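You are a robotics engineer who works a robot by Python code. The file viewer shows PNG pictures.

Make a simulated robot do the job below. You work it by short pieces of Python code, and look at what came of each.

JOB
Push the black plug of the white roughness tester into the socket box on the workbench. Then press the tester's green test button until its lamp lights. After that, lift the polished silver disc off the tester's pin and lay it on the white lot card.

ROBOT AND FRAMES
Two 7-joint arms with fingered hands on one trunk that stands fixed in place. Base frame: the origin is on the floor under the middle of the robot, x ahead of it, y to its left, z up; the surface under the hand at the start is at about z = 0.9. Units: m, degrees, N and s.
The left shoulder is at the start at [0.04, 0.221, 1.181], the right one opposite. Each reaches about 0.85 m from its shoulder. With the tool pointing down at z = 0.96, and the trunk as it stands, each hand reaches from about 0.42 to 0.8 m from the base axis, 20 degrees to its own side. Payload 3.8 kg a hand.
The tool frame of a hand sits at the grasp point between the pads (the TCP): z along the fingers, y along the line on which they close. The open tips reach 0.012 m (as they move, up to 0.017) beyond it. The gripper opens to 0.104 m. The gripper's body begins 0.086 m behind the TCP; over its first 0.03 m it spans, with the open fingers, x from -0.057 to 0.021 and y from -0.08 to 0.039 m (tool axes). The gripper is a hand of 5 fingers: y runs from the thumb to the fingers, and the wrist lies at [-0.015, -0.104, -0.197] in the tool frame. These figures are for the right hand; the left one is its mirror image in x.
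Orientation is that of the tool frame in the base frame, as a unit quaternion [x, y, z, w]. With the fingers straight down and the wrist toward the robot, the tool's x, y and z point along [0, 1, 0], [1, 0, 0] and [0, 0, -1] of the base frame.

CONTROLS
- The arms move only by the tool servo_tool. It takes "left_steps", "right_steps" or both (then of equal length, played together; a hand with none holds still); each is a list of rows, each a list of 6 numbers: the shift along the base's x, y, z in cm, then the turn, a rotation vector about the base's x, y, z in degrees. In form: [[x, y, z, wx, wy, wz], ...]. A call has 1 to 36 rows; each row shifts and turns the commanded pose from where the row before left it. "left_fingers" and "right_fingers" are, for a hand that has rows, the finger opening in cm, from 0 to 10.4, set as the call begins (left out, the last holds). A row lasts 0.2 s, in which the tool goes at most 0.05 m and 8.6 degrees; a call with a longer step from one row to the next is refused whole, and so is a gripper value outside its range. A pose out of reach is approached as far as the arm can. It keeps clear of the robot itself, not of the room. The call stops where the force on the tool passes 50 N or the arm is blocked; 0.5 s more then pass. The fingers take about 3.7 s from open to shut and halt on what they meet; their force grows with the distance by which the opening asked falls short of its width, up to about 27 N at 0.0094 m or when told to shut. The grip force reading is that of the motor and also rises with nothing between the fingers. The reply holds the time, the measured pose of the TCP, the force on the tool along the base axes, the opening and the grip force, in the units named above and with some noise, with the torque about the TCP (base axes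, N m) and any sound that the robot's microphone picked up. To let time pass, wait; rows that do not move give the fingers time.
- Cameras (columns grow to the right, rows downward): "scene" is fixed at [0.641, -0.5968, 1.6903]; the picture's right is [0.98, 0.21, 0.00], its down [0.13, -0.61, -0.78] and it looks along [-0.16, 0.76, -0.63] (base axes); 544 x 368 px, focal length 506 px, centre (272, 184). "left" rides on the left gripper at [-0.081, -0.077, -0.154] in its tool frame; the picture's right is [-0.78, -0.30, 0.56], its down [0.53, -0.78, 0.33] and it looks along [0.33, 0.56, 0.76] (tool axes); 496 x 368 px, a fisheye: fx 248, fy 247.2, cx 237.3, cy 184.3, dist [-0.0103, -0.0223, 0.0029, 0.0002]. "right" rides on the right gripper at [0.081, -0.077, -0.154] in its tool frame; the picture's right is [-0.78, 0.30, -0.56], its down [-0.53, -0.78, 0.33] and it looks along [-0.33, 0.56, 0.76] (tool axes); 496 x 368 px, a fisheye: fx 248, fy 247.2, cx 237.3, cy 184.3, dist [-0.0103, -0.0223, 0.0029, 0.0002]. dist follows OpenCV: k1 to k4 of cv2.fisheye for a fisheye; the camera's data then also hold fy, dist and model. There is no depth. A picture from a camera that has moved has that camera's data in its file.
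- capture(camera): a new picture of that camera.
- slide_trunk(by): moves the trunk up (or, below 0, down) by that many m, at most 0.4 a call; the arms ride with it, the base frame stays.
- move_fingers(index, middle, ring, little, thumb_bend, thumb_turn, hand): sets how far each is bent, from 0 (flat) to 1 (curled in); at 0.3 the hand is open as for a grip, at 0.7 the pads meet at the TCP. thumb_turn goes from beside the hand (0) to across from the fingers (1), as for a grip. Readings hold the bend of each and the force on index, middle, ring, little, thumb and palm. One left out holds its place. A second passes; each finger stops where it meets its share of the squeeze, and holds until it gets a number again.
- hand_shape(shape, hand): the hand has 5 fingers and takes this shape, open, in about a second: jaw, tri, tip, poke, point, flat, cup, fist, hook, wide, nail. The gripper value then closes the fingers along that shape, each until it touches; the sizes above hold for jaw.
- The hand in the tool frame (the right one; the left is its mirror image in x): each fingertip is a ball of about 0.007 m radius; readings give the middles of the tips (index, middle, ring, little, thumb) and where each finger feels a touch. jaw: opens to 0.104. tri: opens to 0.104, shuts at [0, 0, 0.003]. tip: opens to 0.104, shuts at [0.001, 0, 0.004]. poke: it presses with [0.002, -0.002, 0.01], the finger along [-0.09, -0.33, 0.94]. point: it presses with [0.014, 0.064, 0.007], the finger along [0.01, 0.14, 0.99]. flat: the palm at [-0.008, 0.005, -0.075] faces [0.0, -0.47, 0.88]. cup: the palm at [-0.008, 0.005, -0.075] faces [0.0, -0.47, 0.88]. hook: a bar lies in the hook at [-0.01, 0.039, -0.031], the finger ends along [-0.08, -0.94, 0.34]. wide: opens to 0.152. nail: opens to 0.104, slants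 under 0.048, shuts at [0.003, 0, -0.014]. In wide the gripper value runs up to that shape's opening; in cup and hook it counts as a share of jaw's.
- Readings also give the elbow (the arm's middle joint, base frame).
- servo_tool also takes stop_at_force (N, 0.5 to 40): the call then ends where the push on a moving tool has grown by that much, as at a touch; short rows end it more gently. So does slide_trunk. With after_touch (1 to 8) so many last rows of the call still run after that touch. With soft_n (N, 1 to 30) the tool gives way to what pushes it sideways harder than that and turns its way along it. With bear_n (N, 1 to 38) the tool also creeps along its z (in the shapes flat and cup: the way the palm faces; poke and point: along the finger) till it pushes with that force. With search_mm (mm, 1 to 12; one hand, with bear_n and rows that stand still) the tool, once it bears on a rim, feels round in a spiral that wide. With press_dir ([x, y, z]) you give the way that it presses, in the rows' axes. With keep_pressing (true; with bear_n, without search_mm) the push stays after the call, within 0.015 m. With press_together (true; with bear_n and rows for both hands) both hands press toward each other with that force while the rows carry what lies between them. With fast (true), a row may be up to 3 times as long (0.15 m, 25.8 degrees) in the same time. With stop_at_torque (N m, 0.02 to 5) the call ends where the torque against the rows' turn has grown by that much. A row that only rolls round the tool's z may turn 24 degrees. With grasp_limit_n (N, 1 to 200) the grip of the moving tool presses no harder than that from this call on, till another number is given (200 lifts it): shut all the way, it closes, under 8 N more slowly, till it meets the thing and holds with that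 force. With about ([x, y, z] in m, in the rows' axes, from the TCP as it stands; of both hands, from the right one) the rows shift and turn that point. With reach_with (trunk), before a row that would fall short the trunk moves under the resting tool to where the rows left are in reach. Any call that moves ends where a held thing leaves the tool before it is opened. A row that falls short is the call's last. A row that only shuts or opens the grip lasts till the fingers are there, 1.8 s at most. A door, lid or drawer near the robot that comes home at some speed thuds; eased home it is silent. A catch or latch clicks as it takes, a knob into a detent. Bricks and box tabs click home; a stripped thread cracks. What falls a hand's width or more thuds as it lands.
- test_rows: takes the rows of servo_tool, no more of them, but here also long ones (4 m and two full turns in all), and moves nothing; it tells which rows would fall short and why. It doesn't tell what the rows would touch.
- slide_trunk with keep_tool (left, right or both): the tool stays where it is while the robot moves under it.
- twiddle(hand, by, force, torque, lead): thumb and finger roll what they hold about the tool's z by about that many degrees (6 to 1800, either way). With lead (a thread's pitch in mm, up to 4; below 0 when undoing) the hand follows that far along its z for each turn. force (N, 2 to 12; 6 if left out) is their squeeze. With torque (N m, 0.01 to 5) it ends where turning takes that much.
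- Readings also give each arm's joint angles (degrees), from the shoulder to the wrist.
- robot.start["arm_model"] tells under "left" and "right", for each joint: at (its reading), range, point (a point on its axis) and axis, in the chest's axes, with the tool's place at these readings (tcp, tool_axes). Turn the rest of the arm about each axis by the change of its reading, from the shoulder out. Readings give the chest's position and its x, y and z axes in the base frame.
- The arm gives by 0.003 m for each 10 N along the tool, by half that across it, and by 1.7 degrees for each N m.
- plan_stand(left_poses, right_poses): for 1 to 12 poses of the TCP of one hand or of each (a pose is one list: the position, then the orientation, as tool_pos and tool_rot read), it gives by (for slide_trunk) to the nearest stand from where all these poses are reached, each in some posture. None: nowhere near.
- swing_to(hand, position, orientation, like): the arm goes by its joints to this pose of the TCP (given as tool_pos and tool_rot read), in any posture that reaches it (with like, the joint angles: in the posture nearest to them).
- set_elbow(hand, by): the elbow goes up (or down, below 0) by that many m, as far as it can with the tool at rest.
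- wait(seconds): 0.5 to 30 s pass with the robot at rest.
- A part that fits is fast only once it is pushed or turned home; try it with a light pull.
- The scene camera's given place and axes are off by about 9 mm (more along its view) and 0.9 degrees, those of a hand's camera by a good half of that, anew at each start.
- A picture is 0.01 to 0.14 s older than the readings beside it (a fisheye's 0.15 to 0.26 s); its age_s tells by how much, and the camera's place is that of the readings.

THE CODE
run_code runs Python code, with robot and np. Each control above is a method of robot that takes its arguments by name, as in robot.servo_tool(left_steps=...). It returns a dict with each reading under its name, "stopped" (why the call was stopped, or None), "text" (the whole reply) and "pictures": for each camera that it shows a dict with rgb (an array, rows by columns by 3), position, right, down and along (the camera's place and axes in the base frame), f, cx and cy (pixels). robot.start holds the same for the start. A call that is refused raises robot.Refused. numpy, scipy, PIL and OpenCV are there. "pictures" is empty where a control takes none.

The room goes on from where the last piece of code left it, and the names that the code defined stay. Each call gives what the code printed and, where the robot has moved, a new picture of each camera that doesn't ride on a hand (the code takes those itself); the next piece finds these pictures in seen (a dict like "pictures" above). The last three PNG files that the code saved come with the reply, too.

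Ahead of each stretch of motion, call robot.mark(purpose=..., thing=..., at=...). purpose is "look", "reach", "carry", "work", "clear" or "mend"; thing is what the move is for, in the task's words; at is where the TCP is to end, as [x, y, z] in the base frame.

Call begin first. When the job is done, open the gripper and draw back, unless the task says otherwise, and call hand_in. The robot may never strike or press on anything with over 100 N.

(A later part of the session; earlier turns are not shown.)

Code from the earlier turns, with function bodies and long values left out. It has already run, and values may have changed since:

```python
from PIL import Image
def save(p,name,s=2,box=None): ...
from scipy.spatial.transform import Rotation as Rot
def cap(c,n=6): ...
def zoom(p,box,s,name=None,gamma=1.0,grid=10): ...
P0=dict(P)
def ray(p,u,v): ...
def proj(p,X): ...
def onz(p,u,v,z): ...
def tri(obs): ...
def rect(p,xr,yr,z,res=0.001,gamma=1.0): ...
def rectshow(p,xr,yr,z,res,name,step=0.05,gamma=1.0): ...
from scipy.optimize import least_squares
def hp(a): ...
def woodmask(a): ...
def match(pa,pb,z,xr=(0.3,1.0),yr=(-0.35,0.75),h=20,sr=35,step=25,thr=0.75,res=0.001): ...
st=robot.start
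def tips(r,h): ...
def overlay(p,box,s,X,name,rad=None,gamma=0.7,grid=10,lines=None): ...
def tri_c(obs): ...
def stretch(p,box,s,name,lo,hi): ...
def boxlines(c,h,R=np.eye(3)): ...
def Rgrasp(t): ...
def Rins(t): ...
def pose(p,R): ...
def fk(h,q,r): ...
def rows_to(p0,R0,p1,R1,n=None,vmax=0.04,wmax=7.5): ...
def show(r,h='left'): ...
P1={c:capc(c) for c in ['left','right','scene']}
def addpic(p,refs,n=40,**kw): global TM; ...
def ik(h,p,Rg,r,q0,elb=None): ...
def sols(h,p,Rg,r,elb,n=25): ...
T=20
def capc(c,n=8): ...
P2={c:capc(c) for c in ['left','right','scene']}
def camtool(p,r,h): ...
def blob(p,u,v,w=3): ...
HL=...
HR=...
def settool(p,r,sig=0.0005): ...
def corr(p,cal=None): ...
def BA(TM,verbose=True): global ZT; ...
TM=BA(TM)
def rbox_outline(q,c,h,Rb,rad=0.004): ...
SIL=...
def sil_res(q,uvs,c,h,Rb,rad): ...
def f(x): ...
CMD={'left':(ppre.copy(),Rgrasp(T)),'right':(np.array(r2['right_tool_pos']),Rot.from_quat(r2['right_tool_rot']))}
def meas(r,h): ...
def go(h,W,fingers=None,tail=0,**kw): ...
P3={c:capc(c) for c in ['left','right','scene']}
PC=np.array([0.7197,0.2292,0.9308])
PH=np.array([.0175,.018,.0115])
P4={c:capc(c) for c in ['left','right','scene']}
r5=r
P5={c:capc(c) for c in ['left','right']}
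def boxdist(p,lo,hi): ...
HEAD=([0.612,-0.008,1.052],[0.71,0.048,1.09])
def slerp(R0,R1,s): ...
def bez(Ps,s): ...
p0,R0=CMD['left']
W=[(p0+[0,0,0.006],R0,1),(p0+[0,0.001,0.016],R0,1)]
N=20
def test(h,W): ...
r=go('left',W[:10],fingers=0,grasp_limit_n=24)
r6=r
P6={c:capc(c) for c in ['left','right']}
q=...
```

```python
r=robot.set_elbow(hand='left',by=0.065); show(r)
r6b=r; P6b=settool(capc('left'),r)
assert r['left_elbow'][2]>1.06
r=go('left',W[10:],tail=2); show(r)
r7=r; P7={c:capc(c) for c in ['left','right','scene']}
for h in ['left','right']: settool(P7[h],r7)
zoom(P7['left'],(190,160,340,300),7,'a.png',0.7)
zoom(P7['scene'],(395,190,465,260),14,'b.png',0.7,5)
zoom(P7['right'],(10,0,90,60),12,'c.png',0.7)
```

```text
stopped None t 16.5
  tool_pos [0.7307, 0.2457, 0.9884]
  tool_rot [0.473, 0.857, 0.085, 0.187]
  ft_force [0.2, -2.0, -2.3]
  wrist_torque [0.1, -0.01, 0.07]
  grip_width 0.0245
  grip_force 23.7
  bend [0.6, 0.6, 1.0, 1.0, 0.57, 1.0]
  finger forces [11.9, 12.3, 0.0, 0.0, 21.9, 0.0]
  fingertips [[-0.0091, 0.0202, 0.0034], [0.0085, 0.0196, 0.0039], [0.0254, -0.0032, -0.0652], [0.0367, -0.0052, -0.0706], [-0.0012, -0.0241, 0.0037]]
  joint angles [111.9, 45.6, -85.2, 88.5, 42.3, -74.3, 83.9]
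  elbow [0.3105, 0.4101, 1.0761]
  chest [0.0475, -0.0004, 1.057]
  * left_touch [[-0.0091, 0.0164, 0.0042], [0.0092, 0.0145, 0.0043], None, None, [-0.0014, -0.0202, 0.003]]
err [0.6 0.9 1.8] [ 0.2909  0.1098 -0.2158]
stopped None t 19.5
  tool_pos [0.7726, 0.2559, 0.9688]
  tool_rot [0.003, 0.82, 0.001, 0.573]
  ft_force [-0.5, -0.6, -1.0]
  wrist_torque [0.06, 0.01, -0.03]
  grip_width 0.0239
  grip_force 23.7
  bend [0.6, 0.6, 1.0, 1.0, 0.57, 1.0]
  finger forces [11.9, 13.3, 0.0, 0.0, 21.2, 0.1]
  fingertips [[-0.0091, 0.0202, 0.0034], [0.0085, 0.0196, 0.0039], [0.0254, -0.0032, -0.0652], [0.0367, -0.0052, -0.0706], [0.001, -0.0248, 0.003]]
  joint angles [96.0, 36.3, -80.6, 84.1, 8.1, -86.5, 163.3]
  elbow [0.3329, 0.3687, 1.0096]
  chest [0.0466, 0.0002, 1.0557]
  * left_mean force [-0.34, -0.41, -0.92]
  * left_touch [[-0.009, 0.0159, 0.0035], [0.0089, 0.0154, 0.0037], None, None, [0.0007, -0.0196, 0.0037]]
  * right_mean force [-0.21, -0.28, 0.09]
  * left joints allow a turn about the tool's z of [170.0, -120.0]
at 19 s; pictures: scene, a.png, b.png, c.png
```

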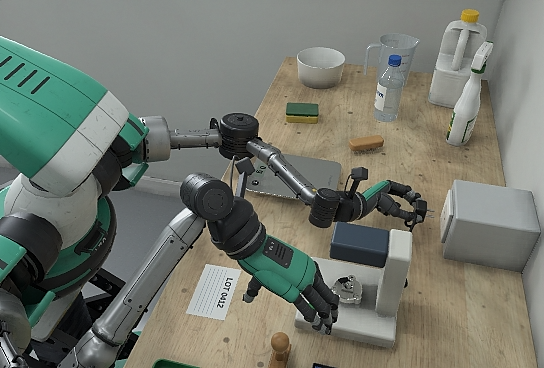

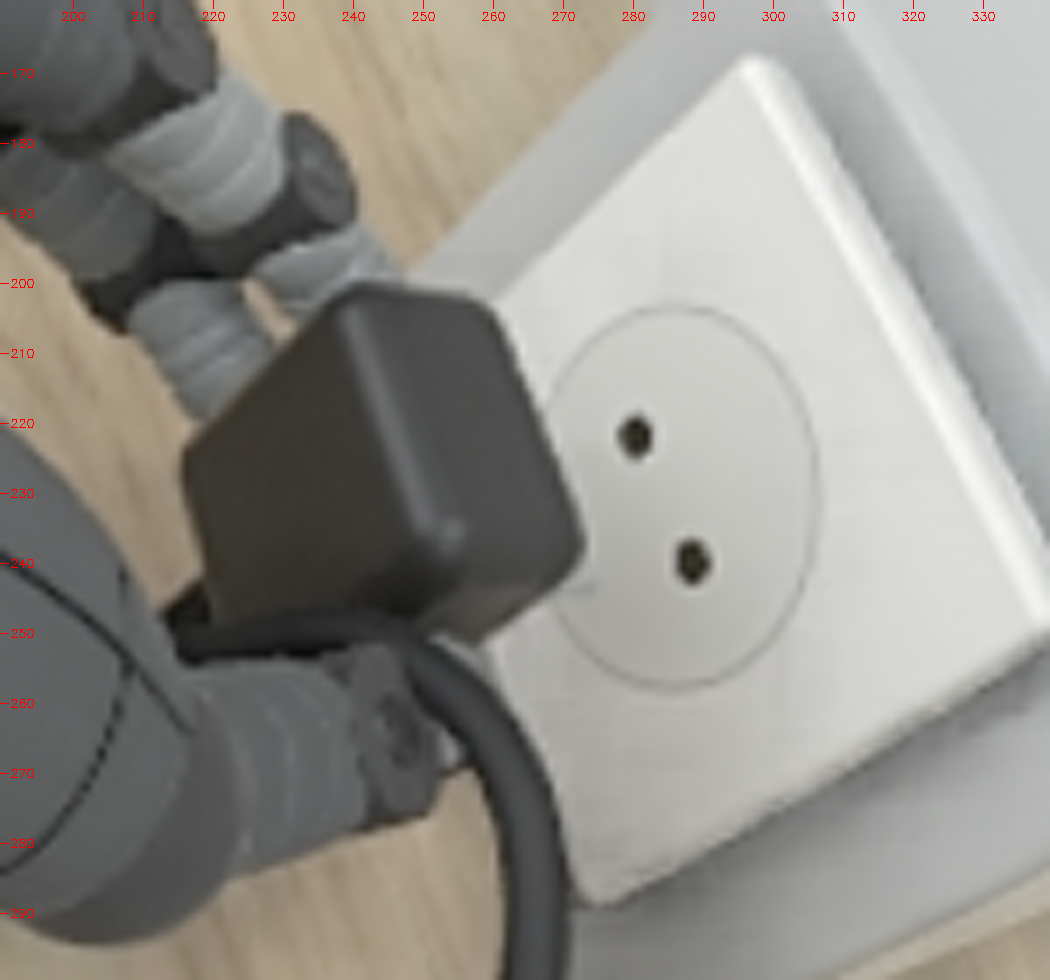

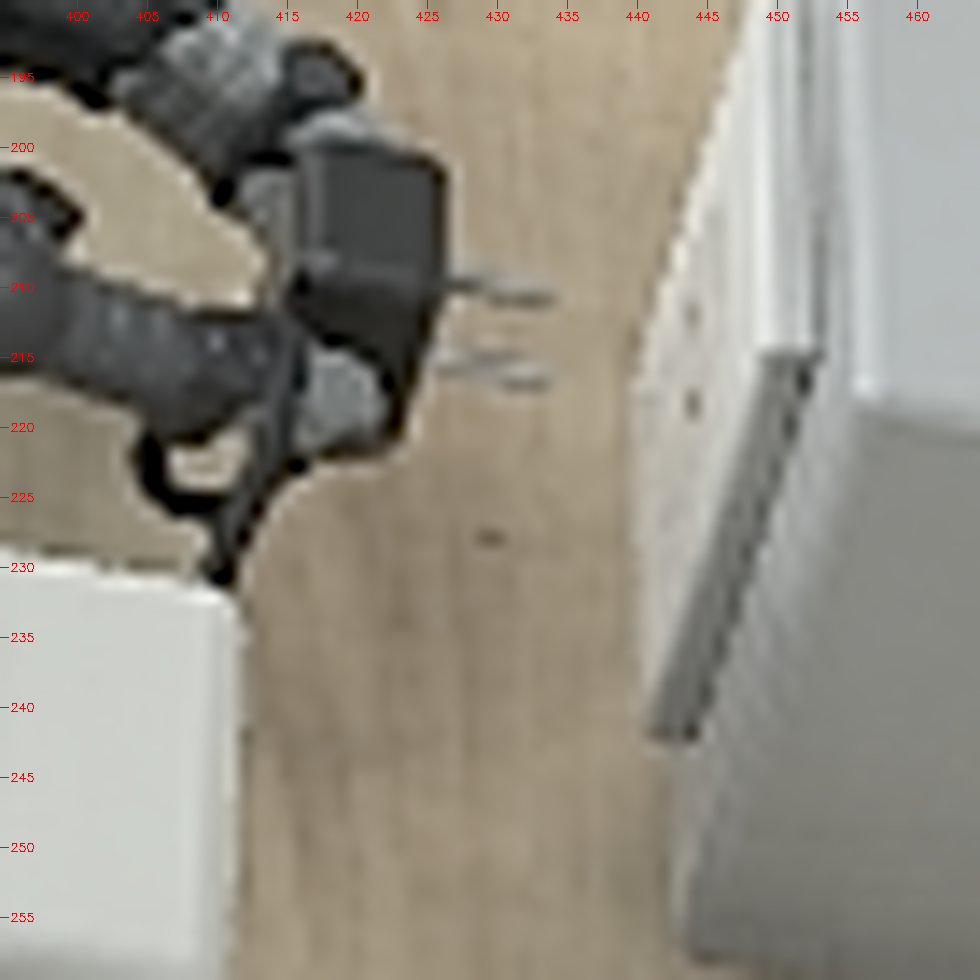

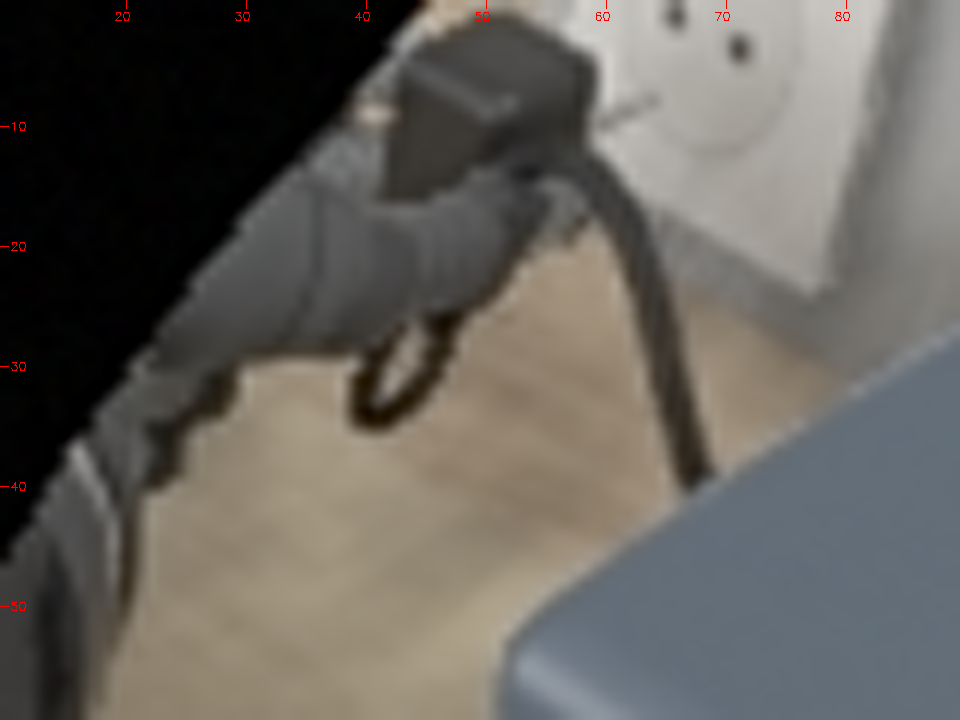

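```python
HL+=[blob(P6['left'],265.2,162,5),blob(P7['left'],280.3,222,5)]
HR+=[blob(P6['left'],282,161,5),blob(P7['left'],288.3,239.7,5),blob(P7['right'],71.2,3.5,2)]
P6['left']['sig']=0.001
addpic(P7['left'],[P2['left']],step=12,n=20); addpic(P7['right'],[P0['right']],n=30); addpic(P6['left'],[P2['left']],step=15,n=20);addpic(P4['left'],[P2['left']],step=12,n=20)
TM=BA(TM)
hl,hr=tri_c(HL),tri_c(HR); print(hl,hr)
def edge_refine(p,uvs,cen):
    g=np.asarray(p['rgb']).mean(2).astype(np.float32); out=[]
    from scipy.ndimage import map_coordinates
    for u in uvs:
        u=np.array(u,float); d=u-cen; d/=np.linalg.norm(d); ts=np.linspace(-2,2,41)
        v=map_coordinates(g,[(u[1]+ts*d[1]),(u[0]+ts*d[0])],order=3); gr=np.clip(np.gradient(v),0,None)**2
        out.append(u+d*(gr*ts).sum()/gr.sum())
    return out
s4=edge_refine(P4['left'],[(216,225),(222,218.3),(229,211),(235,204.5),(239,202.2),(246,202.3),(252,202.6),(263.5,217),(268,227),(271.8,237),(270,241.5),(263,246.7),(255,252.7),(247,258.8),(240,261.5),(232,262),(226,260.5),(215.6,229)],[243,232])
s7=edge_refine(P7['left'],[(215.6,226),(216.5,233),(218.5,240),(218,222),(230,209.5),(250,201),(256,202),(260,205),(264,214),(268,223),(272,232.5),(273,237.5),(270.5,241.5),(265,245.5),(260,249.3)],[243,228])
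s6=edge_refine(P6['left'],[(215.5,225),(216.5,232),(218.5,239),(218,221),(230,208.5),(250,199.8),(256,201),(260,203.5),(264.5,213),(269,223),(273,232),(274,237),(271.5,241)],[243,228])
SIL2=SIL+[(P4['left'],s4)]
def f(x): return np.concatenate([sil_res(corr(p),u,x[:3],x[3:6],Rot.from_rotvec([0,0,x[6]]),x[7]) for p,u in SIL2])
s=least_squares(f,[0.7195,0.229,0.931,.017,.017,.012,0,.004],x_scale=0.001); print(s.x,np.round(s.fun,1))
PH=s.x[3:6]; PR=s.x[7]
Rp0=Rot.from_matrix(np.array([[0,1,0],[0,0,-1],[-1,0,0]]).T)
SIL7=[(P7['left'],s7),(P7['scene'],[(423.5,200.2),(426.3,202),(426.4,206),(425.5,213),(424.3,217.5),(423,221),(420,222)]),(P7['right'],[(43,4.5),(47,1.8),(51,0.7),(55,2.3),(59,5),(59,8),(41.5,14)])]
def pins(c,Rb,L=0.019): return [[c+Rb.apply([sx*0.0095,0,-PH[2]]),c+Rb.apply([sx*0.0095,0,-PH[2]-L])] for sx in(1,-1)]
def f(x):
    Rb=Rot.from_rotvec(x[3:6])*Rp0; pn=pins(x[:3],Rb)
    e=[sil_res(corr(p),u,x[:3],PH,Rb,PR)*w for (p,u),w in zip(SIL7,[2,1,1])]
    e+=[proj(corr(P7['scene']),pn[0][1])-[434,210.7],proj(corr(P7['scene']),pn[1][1])-[434,216.8],proj(corr(P7['right']),pn[1][1])-[64.5,7.5]]
    return np.concatenate(e)
s=least_squares(f,[0.778,0.256,0.967,0,0,0],x_scale=0.001); print(s.x[:3],np.degrees(s.x[3:]),np.round(s.fun,1))
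c7=s.x[:3]; Rb7=Rot.from_rotvec(s.x[3:])*Rp0; pn=pins(c7,Rb7); print(np.array(pn))
ls=pn+[rbox_outline(corr(P7['left']),c7,PH,Rb7,PR)]
overlay(corr(P7['left']),(205,190,305,270),10,[hl[0],hr[0]],'a.png',lines=ls,gamma=1)
overlay(corr(P7['scene']),(405,195,455,230),18,[hl[0],hr[0]],'b.png',lines=pn)
stretch(P7['left'],(255,210,300,255),16,'c.png',120,200)
```

```text
left left 20
right right 30
left left 20
left left 20
scene [ 0.0101  0.0019 -0.016  -0.0069 -0.0165 -0.0305] sd [0.0015 0.0008 0.0013 0.0007 0.0014 0.0009]
left [ 0.0018  0.0005  0.0066 -0.0065 -0.0067  0.0052] sd [0.0004 0.0004 0.0008 0.0011 0.0012 0.0013]
right [ 0.0007  0.005   0.0107 -0.0073  0.0047 -0.008 ] sd [0.0006 0.0007 0.0008 0.0018 0.0016 0.0017]
ZT 0.8991097495148552 0.0007285642464410755
med [0.15, 0.13, 0.19, 0.11, 0.08, 0.21, 0.06, 0.19, 0.11, 0.16, 0.14, 0.13, 0.09, 0.16, 0.18]
[[0.1, -0.8], [0.2, -1.5], [-1.1, -1.1], [-0.3, 0.2], [0.9, -1.4], [1.0, -1.0], [0.6, -0.4], [0.9, 1.0], [1.4, -0.6], [0.5, -0.0], [-0.6, 0.4], [0.1, 0.6], [-0.6, 0.5]]
[[ 0.0003  0.0001 -0.0001 -0.0019  0.0002 -0.001 ]
 [-0.0001  0.0008 -0.0007  0.0004  0.001   0.0018]
 [-0.0009 -0.0016  0.0024 -0.0002  0.0016 -0.0009]
 [-0.0022 -0.0017  0.0042 -0.004  -0.0009 -0.0024]
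 [-0.0002  0.     -0.0004 -0.0002  0.0006 -0.0009]
 [ 0.0005  0.0002 -0.0004 -0.0004 -0.0008 -0.0009]
 [-0.0001 -0.0001  0.0005  0.001  -0.0011  0.    ]
 [ 0.0005 -0.0004  0.0011 -0.0014 -0.0009  0.0084]
 [-0.0005  0.0003  0.0005  0.0024 -0.0008  0.0002]]
(array([0.83  , 0.2655, 0.9643]), [[-0.1, -0.1], [-0.2, -0.0], [-0.1, 0.5], [-0.0, -0.1], [-0.2, 0.3], [0.2, -0.3], [-0.0, -0.0]]) (array([0.83  , 0.2463, 0.9644]), [[-0.1, -0.1], [-0.1, -0.1], [-0.0, 0.2], [0.1, 0.1], [-0.1, 0.3], [-0.1, 0.0], [0.2, -0.2], [0.1, 0.2], [-0.1, -0.2]])
[0.7186 0.2291 0.9302 0.0176 0.0194 0.0116 0.0151 0.0058] [-0.4 -0.1  0.2 -0.2  0.2  0.1 -0.2  0.  -0.  -0.4 -0.3 -0.  -0.3 -0.2
 -0.2 -0.1 -0.1 -0.   0.  -0.1 -0.8 -0.4 -0.2 -0.3 -0.3  0.2  0.2  0.
  0.2  0.1 -0.2 -0.4 -0.2 -0.1 -0.1  0.1 -0.  -0.1 -0.3 -0.   0.1  0.1
 -0.4  0.1  0.   0.1 -0.  -0.1 -0.   0.2  0.6  0.2  0.   0.1  0.3  0.1
 -0.1  0.4  0.3  0.4 -0.1]
[0.7779 0.2534 0.9686] [ 0.1636  3.3036 -0.2546] [-0.4  0.2  0.6  0.1  0.3 -0.   0.3  0.3  0.2  0.2 -0.2  0.3 -0.7  0.3
  0.4 -0.  -0.1 -0.2 -0.1  0.3  0.4 -0.  -0.1 -0.3 -0.8 -0.4 -0.4  0.1
 -0.5 -0.2  0.1 -0.3 -0.2 -0.5 -0.4]
[[[0.7896 0.2628 0.9679]
  [0.8085 0.2627 0.9669]]

 [[0.7895 0.2438 0.9679]
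  [0.8084 0.2437 0.9668]]]
at 19 s; pictures: a.png, b.png, c.png
```

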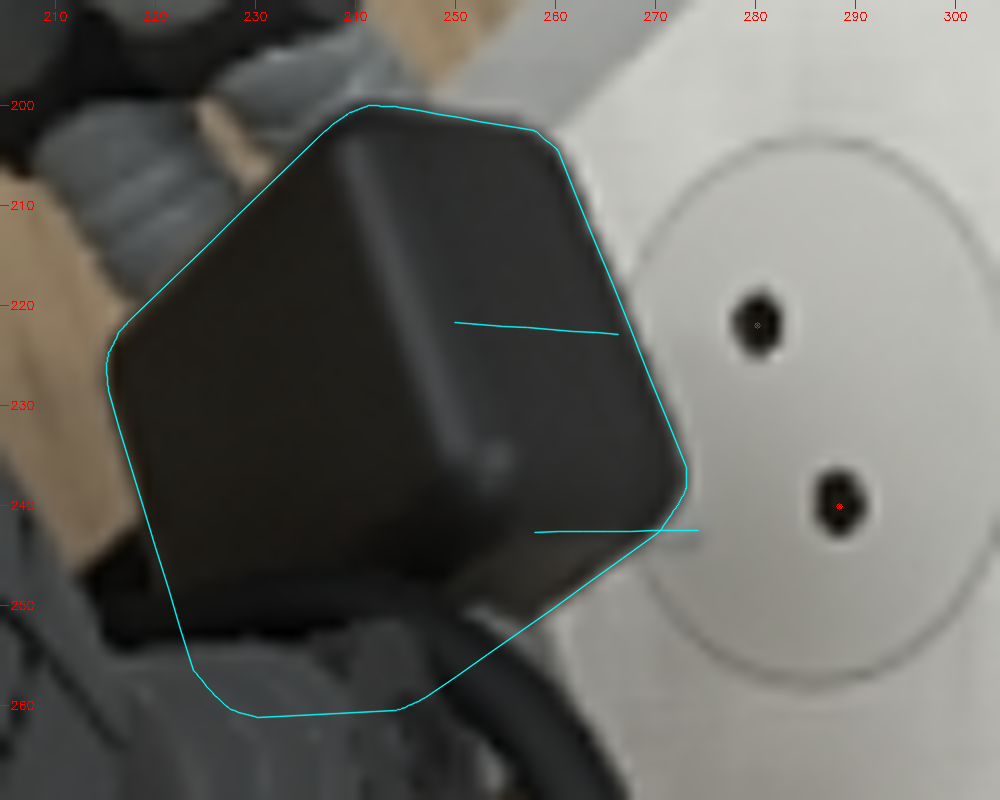

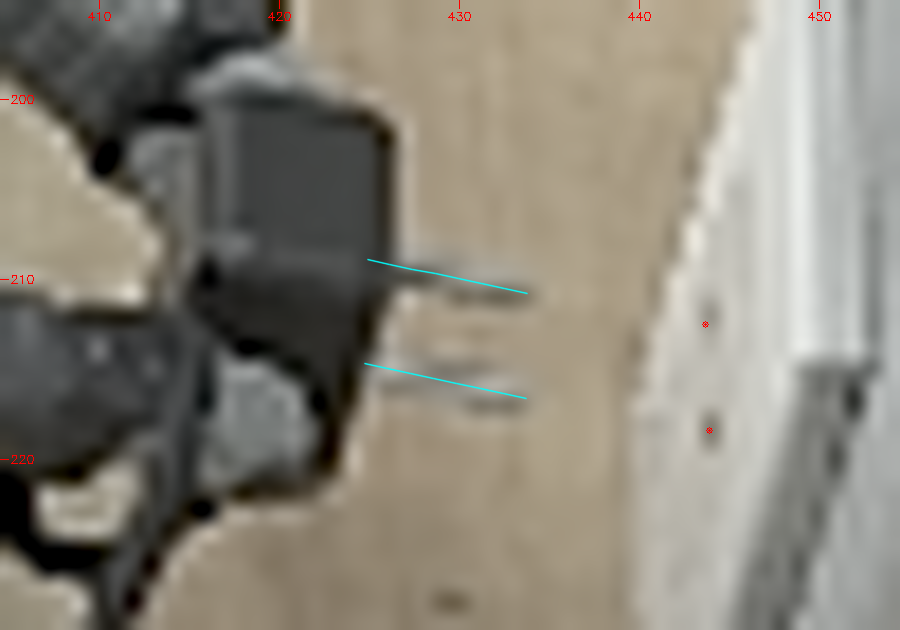

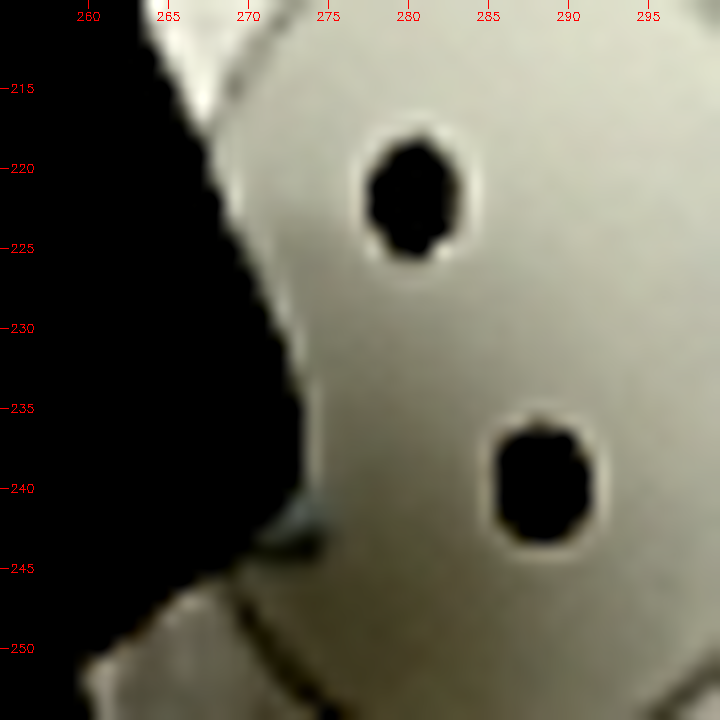

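```python
pm,Rm=meas(r7,'left'); dR=Rot.from_rotvec(np.radians([0,-3,0.2]))
cnew=np.array([0.7935,0.2559,0.9645]); pt=cnew+dR.apply(pm-c7); print(pt)
pc,Rc=CMD['left']
r=go('left',[(pt+0.6*(pc-pm),dR*Rc,4)],tail=3); show(r)
r8=r; P8={c:capc(c) for c in ['left','right','scene']}
for h in ['left','right']: settool(P8[h],r8)
pm8,Rm8=P8['left']['tool']; pm7,Rm7=P7['left']['tool']
c8=pm8+(Rm8*Rm7.inv()).apply(c7-pm7); Rb8=Rm8*Rm7.inv()*Rb7; pn=pins(c8,Rb8); print(np.array(pn))
P8['left']['d']=P7['left']['d']
overlay(corr(P8['left']),(205,190,305,270),10,[hl[0],hr[0]],'a.png',lines=pn+[rbox_outline(corr(P8['left']),c8,PH,Rb8,PR)],gamma=1)
overlay(corr(P8['scene']),(410,195,460,230),18,[hl[0],hr[0]],'b.png')
zoom(P8['right'],(40,0,85,30),18,'c.png',1,5)
```

```text
[0.7882 0.2584 0.9644]
err [-0.7927  0.1166 -0.451 ] [ 0.0731  0.1538 -0.292 ]
stopped None t 21.2
  tool_pos [0.787, 0.258, 0.9629]
  tool_rot [0.001, 0.805, 0.0, 0.594]
  ft_force [-0.7, -0.6, -0.7]
  wrist_torque [0.05, 0.02, -0.08]
  grip_width 0.0239
  grip_force 23.9
  bend [0.6, 0.6, 1.0, 1.0, 0.57, 1.0]
  finger forces [12.2, 13.4, 0.0, 0.1, 21.3, 0.0]
  fingertips [[-0.0091, 0.0202, 0.0034], [0.0085, 0.0196, 0.0039], [0.0254, -0.0032, -0.0652], [0.0367, -0.0052, -0.0706], [0.001, -0.0248, 0.003]]
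  joint angles [88.9, 33.2, -72.1, 79.5, -0.6, -83.2, 161.8]
  elbow [0.3368, 0.3571, 0.981]
  chest [0.0463, -0.0, 1.0564]
  * left_mean force [-0.69, -0.61, -1.42]
  * left_touch [[-0.0083, 0.0152, 0.0038], [0.0092, 0.0168, 0.004], None, None, [0.0013, -0.0202, 0.0028]]
  * right_mean force [-0.06, 0.39, -0.02]
  * left joints allow a turn about the tool's z of [180.0, -200.0]
[[[0.804  0.2649 0.9629]
  [0.823  0.2649 0.9628]]

 [[0.8039 0.2459 0.9629]
  [0.8229 0.2459 0.9628]]]
at 21 s; pictures: scene, a.png, b.png, c.png
```

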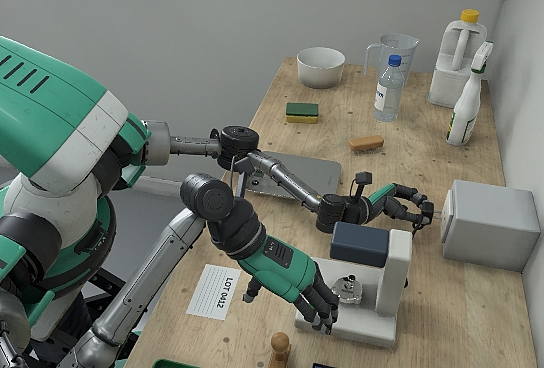

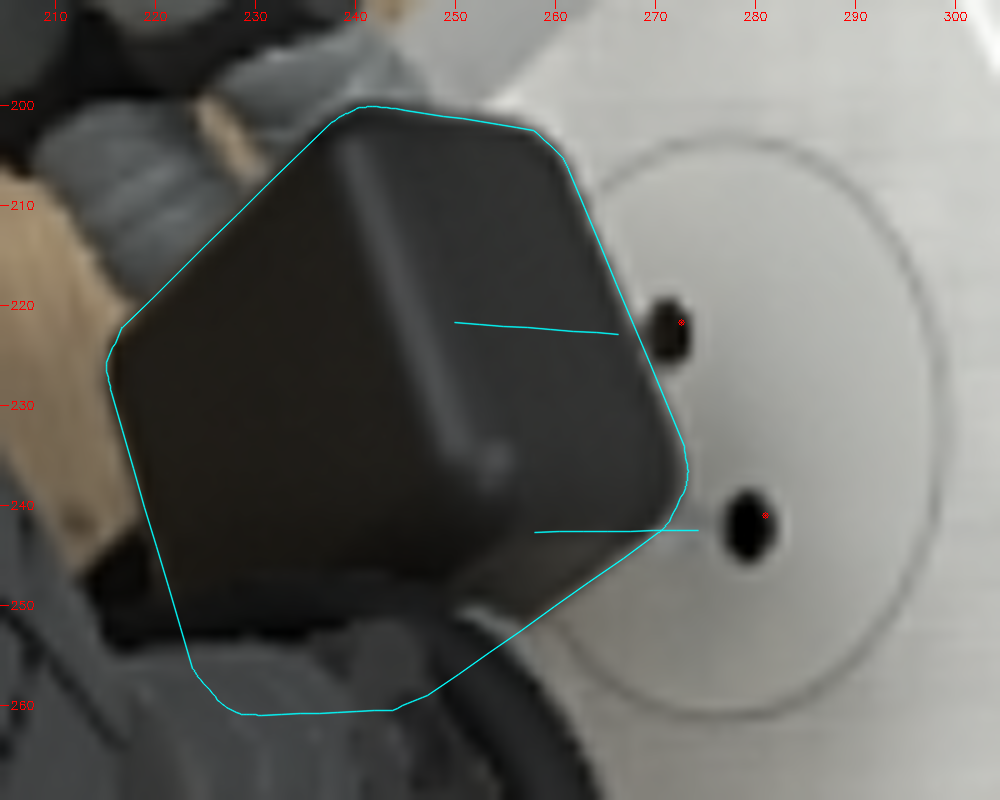

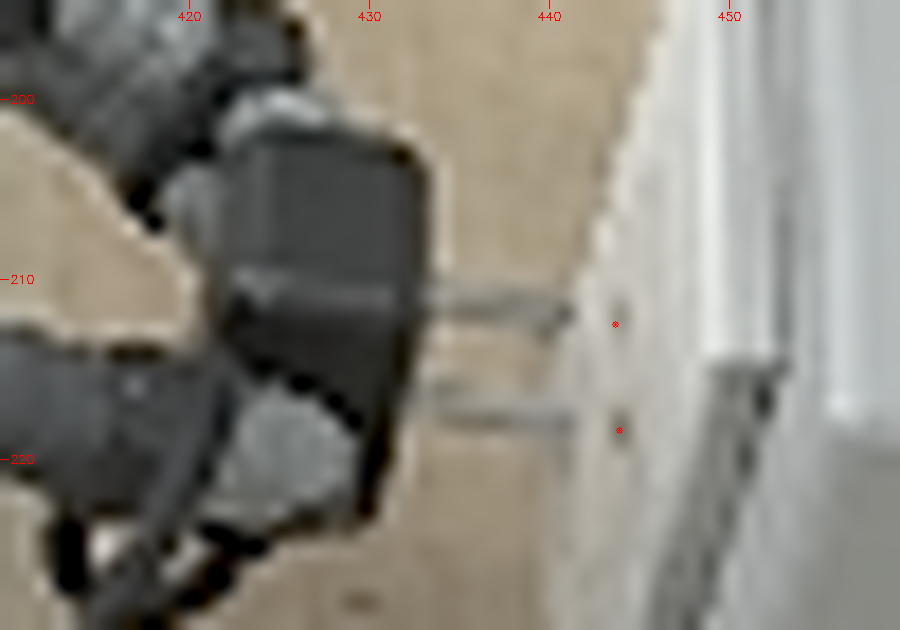

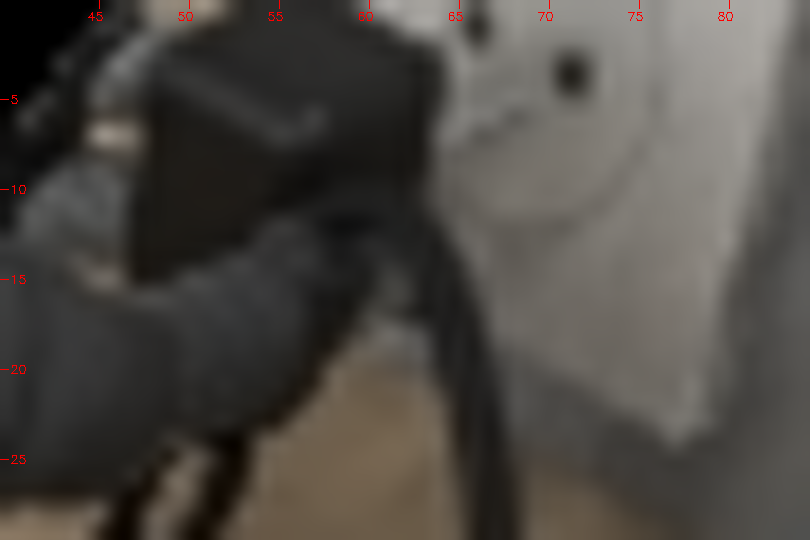

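```python
q=np.array(r8['left_joint angles']); p,Rq,J=fk('left',q,r8)
ax=np.cross(J[3]-J[1],J[5]-J[3]); ax/=np.linalg.norm(ax); print(J,ax)
def circ(c,ax,rad):
    u=np.cross(ax,[1,0,0.01]); u/=np.linalg.norm(u); v=np.cross(ax,u)
    return [c+rad*(np.cos(a)*u+np.sin(a)*v) for a in np.linspace(0,2*np.pi,25)]
overlay(corr(P8['scene']),(180,100,350,240),6,J,'a.png',lines=[circ(J[3]+ax*.035,ax,.04),circ(J[3]-ax*.035,ax,.04)])
print(tri_c([(P1['left'],310.3,278.7),(P1['scene'],254.6,182)]))
pm,Rm=meas(r8,'left')
for dx in (0.013,0.027):
    q,e,J=ik('left',pm+[dx,0,0],Rm,r8,q); print(q,J[3])
```

```text
[[0.0846 0.152  1.0461]
 [0.0846 0.2211 1.0461]
 [0.1549 0.2692 1.0255]
 [0.3364 0.3575 0.9816]
 [0.4324 0.3061 0.9846]
 [0.5937 0.1537 1.0074]
 [0.6357 0.1867 0.9945]] [-0.107  -0.257  -0.9605]
(array([0.3923, 0.3147, 0.9196]), [[-0.1, -0.1], [-0.1, 0.0]])
[ 89.5976  31.0816 -72.2625  75.0704  -0.7351 -81.     161.5324] [0.3418 0.3478 0.9832]
[ 90.4366  28.6478 -72.3695  70.0768  -0.8271 -78.5425 161.2793] [0.3477 0.3364 0.9856]
at 21 s; pictures: a.png
```

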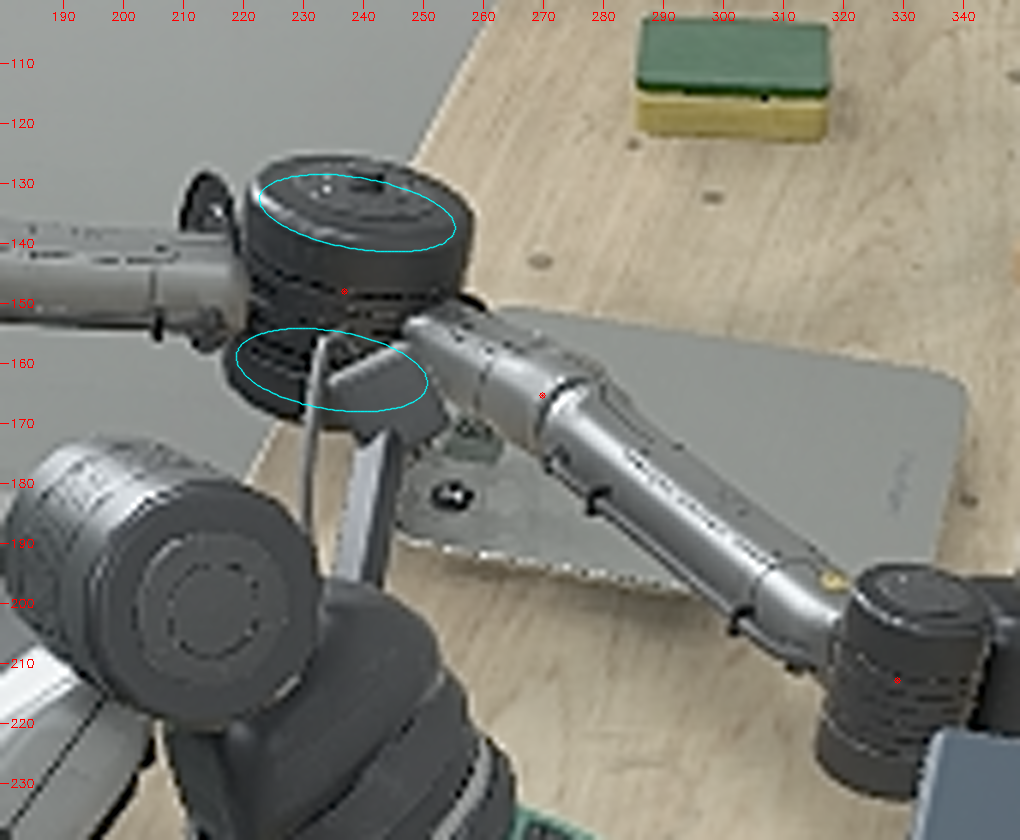

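```python
robot.mark(purpose='work',thing='black plug into the socket box',at=[0.813,0.258,0.9635])
pc,Rc=CMD['left']
r=go('left',[(pc+[0.004,0,0.0005],Rc,2),(pc+[0.022,0,0.0005],Rc,9)],stop_at_force=5); show(r)
r9=r; P9={c:capc(c) for c in ['left','right','scene']}
def views(P):
    zoom(P['left'],(200,180,310,275),9,'a.png',0.8)
    zoom(P['scene'],(410,190,465,235),16,'b.png',0.8,5)
    zoom(P['right'],(40,0,90,35),16,'c.png',0.8,5)
views(P9)
```

```text
err [-10.2927  -0.1834   1.749 ] [ 0.1654  0.0859 -0.2239]
stopped stopped in row 9 (left hand): the force on the tool changed by as much as was asked; the commanded pose now lies on the row's line, as far along as the tool got t 23.6
  tool_pos [0.7995, 0.2577, 0.9656]
  tool_rot [0.001, 0.804, 0.001, 0.594]
  ft_force [0.0, 0.4, -1.7]
  wrist_torque [0.04, -0.01, -0.02]
  grip_width 0.0236
  grip_force 24.5
  bend [0.6, 0.6, 1.0, 1.0, 0.58, 1.0]
  finger forces [11.6, 13.9, 0.0, 0.0, 26.0, 0.0]
  fingertips [[-0.0091, 0.0202, 0.0034], [0.0106, 0.0201, 0.004], [0.0254, -0.0032, -0.0652], [0.0367, -0.0052, -0.0706], [0.001, -0.0248, 0.003]]
  joint angles [87.0, 30.3, -68.0, 75.2, -3.5, -81.1, 159.3]
  elbow [0.3408, 0.3445, 0.9747]
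  chest [0.0454, -0.0014, 1.0561]
  * left_touch [[-0.0095, 0.0154, 0.0037], [0.0095, 0.015, 0.0034], None, None, [0.001, -0.0207, 0.0024]]
  * left joints allow a turn about the tool's z of [180.0, -200.0]
  * the left forearm leant on something, up to 11 N 
  * stopped in row 9 (left hand) the force on the tool changed by as much as was asked; the commanded pose now lies on the row's line, as far along as the tool got
at 24 s; pictures: scene, a.png, b.png, c.png
```

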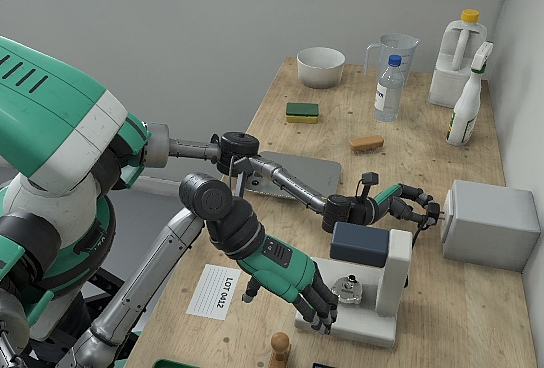

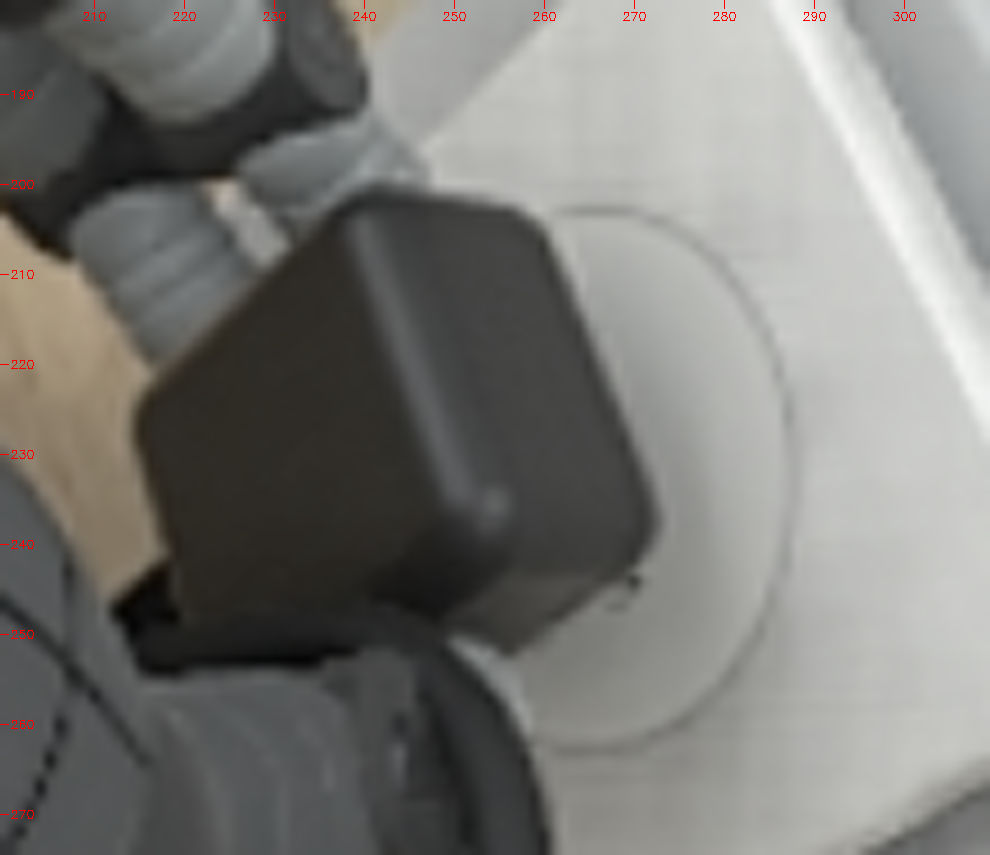

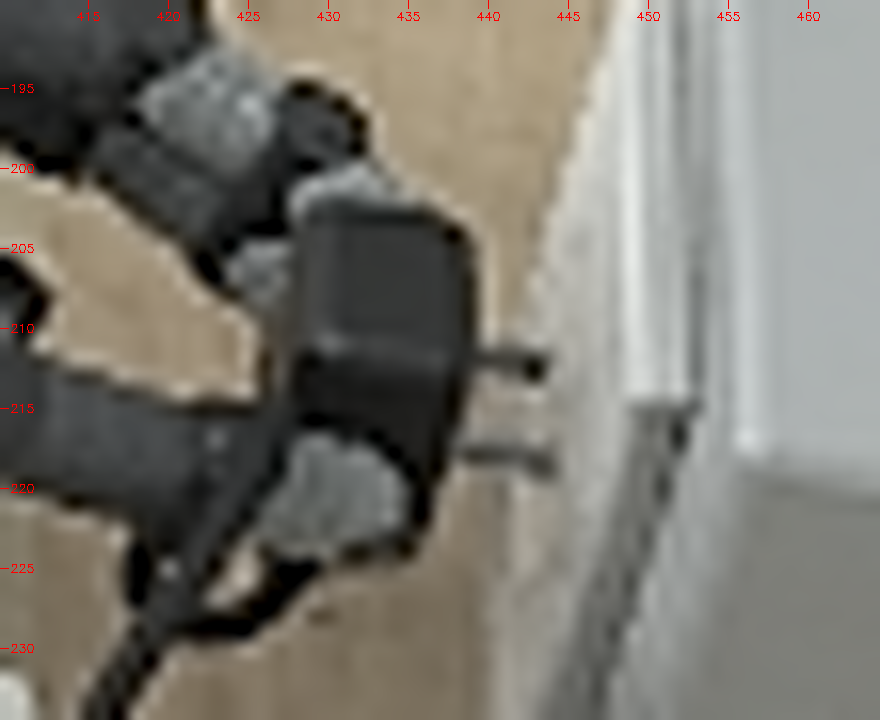

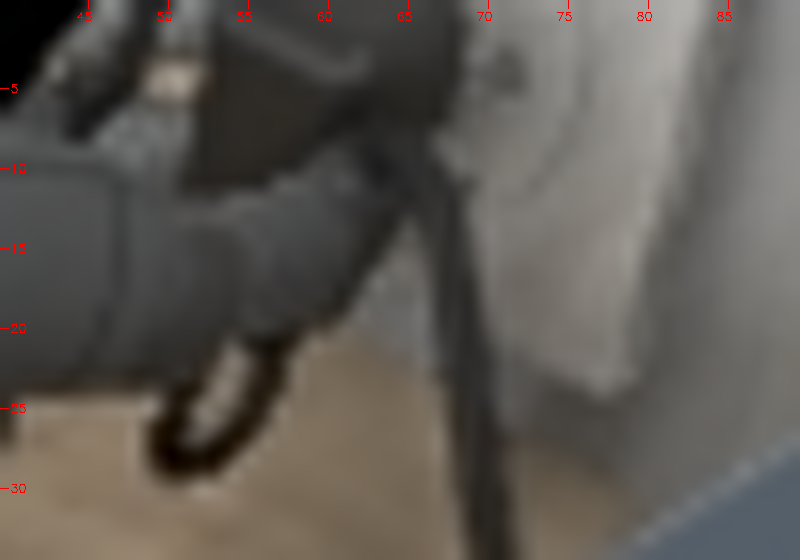

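```python
def chest_at(by):
    s=by/0.12
    c=np.array(r7['chest position'])*(1-s)+np.array(st['chest position'])*s
    a=np.arcsin(0.2622)*(1-s)+np.arcsin(0.1061)*s
    return {'chest position':c,'chest axes':[[np.cos(a),0,-np.sin(a)],[0,1,0],[np.sin(a),0,np.cos(a)]]}
pm,Rm=meas(r9,'left')
for by in (0,0.04,0.06,0.08):
    rr=chest_at(by)
    for dx in (0,0.022):
        q,e,J=ik('left',pm+[dx,0,0],Rm,rr,np.array(r9['left_joint angles'])); print(by,dx,np.round(q),J[3],round(e,3))
        for ez in (1.0,1.02):
            q,e,J=ik('left',pm+[dx,0,0],Rm,rr,q,ez); print('      ',np.round(q),J[3])
a=zoom(P3['scene'],(210,120,350,215),5,None,0.8); b=zoom(P9['scene'],(210,120,350,215),5,None,0.8)
Image.fromarray(np.vstack([a,b])).save('a.png')
```

```text
0 0 [ 87.  30. -68.  75.  -3. -81. 159.] [0.3411 0.3451 0.9734] 0.0
       [ 94.  32. -79.  75.   4. -81. 165.] [0.3439 0.3518 0.9999]
       [ 99.  33. -87.  75.   9. -81. 169.] [0.3456 0.3539 1.0199]
0 0.022 [ 89.  26. -68.  67.  -4. -77. 159.] [0.3504 0.327  0.9784] 0.0
       [ 94.  28. -78.  67.   3. -77. 164.] [0.3526 0.3328 0.9999]
       [ 99.  29. -87.  67.   9. -77. 168.] [0.3542 0.3352 1.0199]
0.04 0 [ 82.  27. -71.  68.  -6. -77. 164.] [0.3292 0.331  1.0068] 0.0
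       [ 80.  27. -68.  68.  -8. -77. 162.] [0.3279 0.3287 1.    ]
       [ 86.  28. -77.  68.  -2. -77. 167.] [0.3317 0.3344 1.0199]
0.04 0.022 [ 84.  23. -71.  59.  -6. -72. 164.] [0.3388 0.3099 1.0123] 0.0
       [ 81.  22. -64.  59. -10. -72. 161.] [0.3365 0.3052 1.0001]
       [ 86.  24. -75.  59.  -3. -72. 165.] [0.3402 0.3121 1.0199]
0.06 0 [ 80.  25. -72.  64.  -7. -74. 166.] [0.3238 0.3215 1.0238] 0.0
       [ 74.  23. -60.  64. -15. -73. 161.] [0.318  0.3118 1.0001]
       [ 79.  25. -70.  64.  -8. -74. 165.] [0.3229 0.3203 1.0199]
0.06 0.022 [ 82.  21. -72.  54.  -7. -69. 166.] [0.3335 0.2981 1.0298] 0.0
       [ 74.  17. -55.  54. -20. -68. 159.] [0.3263 0.2838 1.0002]
       [ 79.  20. -66.  54. -11. -69. 164.] [0.3312 0.2945 1.0199]
0.08 0 [ 77.  23. -73.  59.  -8. -71. 169.] [0.3186 0.3099 1.041 ] 0.0
       [ 67.  18. -51.  59. -24. -69. 159.] [0.3066 0.289  1.0003]
       [ 72.  21. -62.  59. -16. -70. 164.] [0.3127 0.3016 1.0199]
0.08 0.022 [ 79.  18. -73.  48.  -8. -66. 169.] [0.3284 0.2831 1.0478] 0.0
       [ 67.   9. -38.  48. -35. -61. 155.] [0.314  0.2506 1.0006]
       [ 72.  14. -54.  48. -23. -64. 161.] [0.3205 0.2693 1.0198]
at 24 s; pictures: a.png
```

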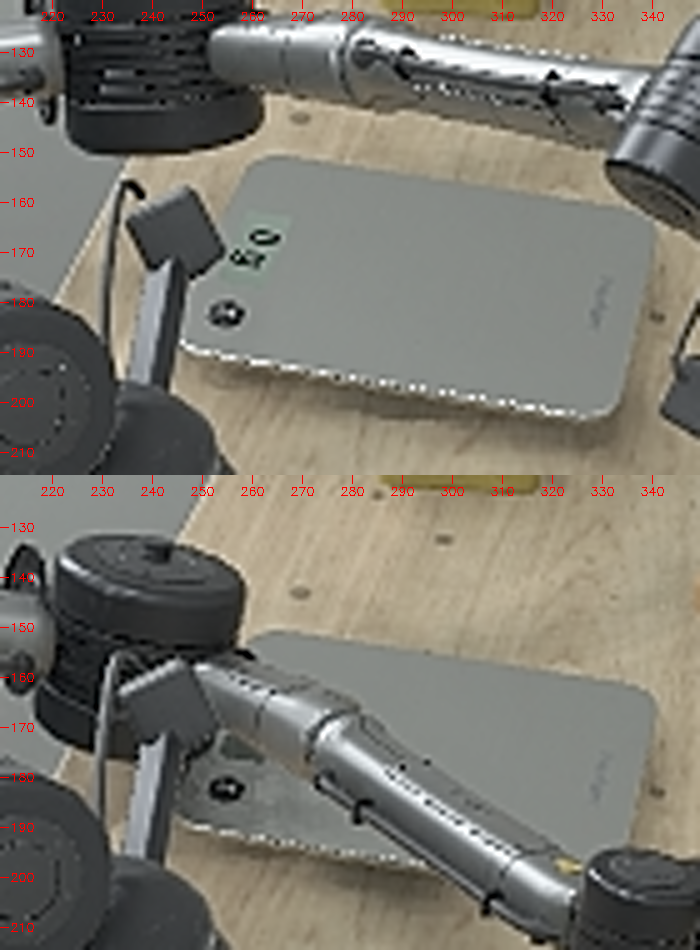

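```python
robot.mark(purpose='mend',thing='black plug',at=r9['left_tool_pos'])
r=robot.slide_trunk(by=0.07,keep_tool='both'); show(r); print(r['right_tool_pos'],r['right_elbow'])
r10=r; P10={c:capc(c) for c in ['left','right','scene']}
views(P10)
```

```text
stopped None t 25.4
  tool_pos [0.7994, 0.2578, 0.963]
  tool_rot [0.001, 0.805, 0.0, 0.594]
  ft_force [-2.9, -1.3, 0.0]
  wrist_torque [0.03, -0.01, -0.07]
  grip_width 0.0245
  grip_force 24.4
  bend [0.6, 0.6, 1.0, 1.0, 0.57, 1.0]
  finger forces [11.8, 13.6, 0.0, 0.0, 26.0, 0.0]
  fingertips [[-0.0091, 0.0202, 0.0034], [0.0106, 0.0201, 0.004], [0.0254, -0.0032, -0.0652], [0.0367, -0.0052, -0.0706], [0.001, -0.0248, 0.003]]
  joint angles [78.0, 23.7, -72.7, 60.0, -7.7, -71.9, 168.0]
  elbow [0.3224, 0.3111, 1.0352]
  chest [0.0161, 0.0001, 1.1332]
  * left_touch [[-0.009, 0.015, 0.0039], [0.0104, 0.0156, 0.004], None, None, [0.0015, -0.0209, 0.0034]]
  * the left forearm leant on something, up to 13 N 
[0.5731, -0.1594, 1.0998] [0.2808, -0.4057, 1.1571]
at 25 s; pictures: scene, a.png, b.png, c.png
```

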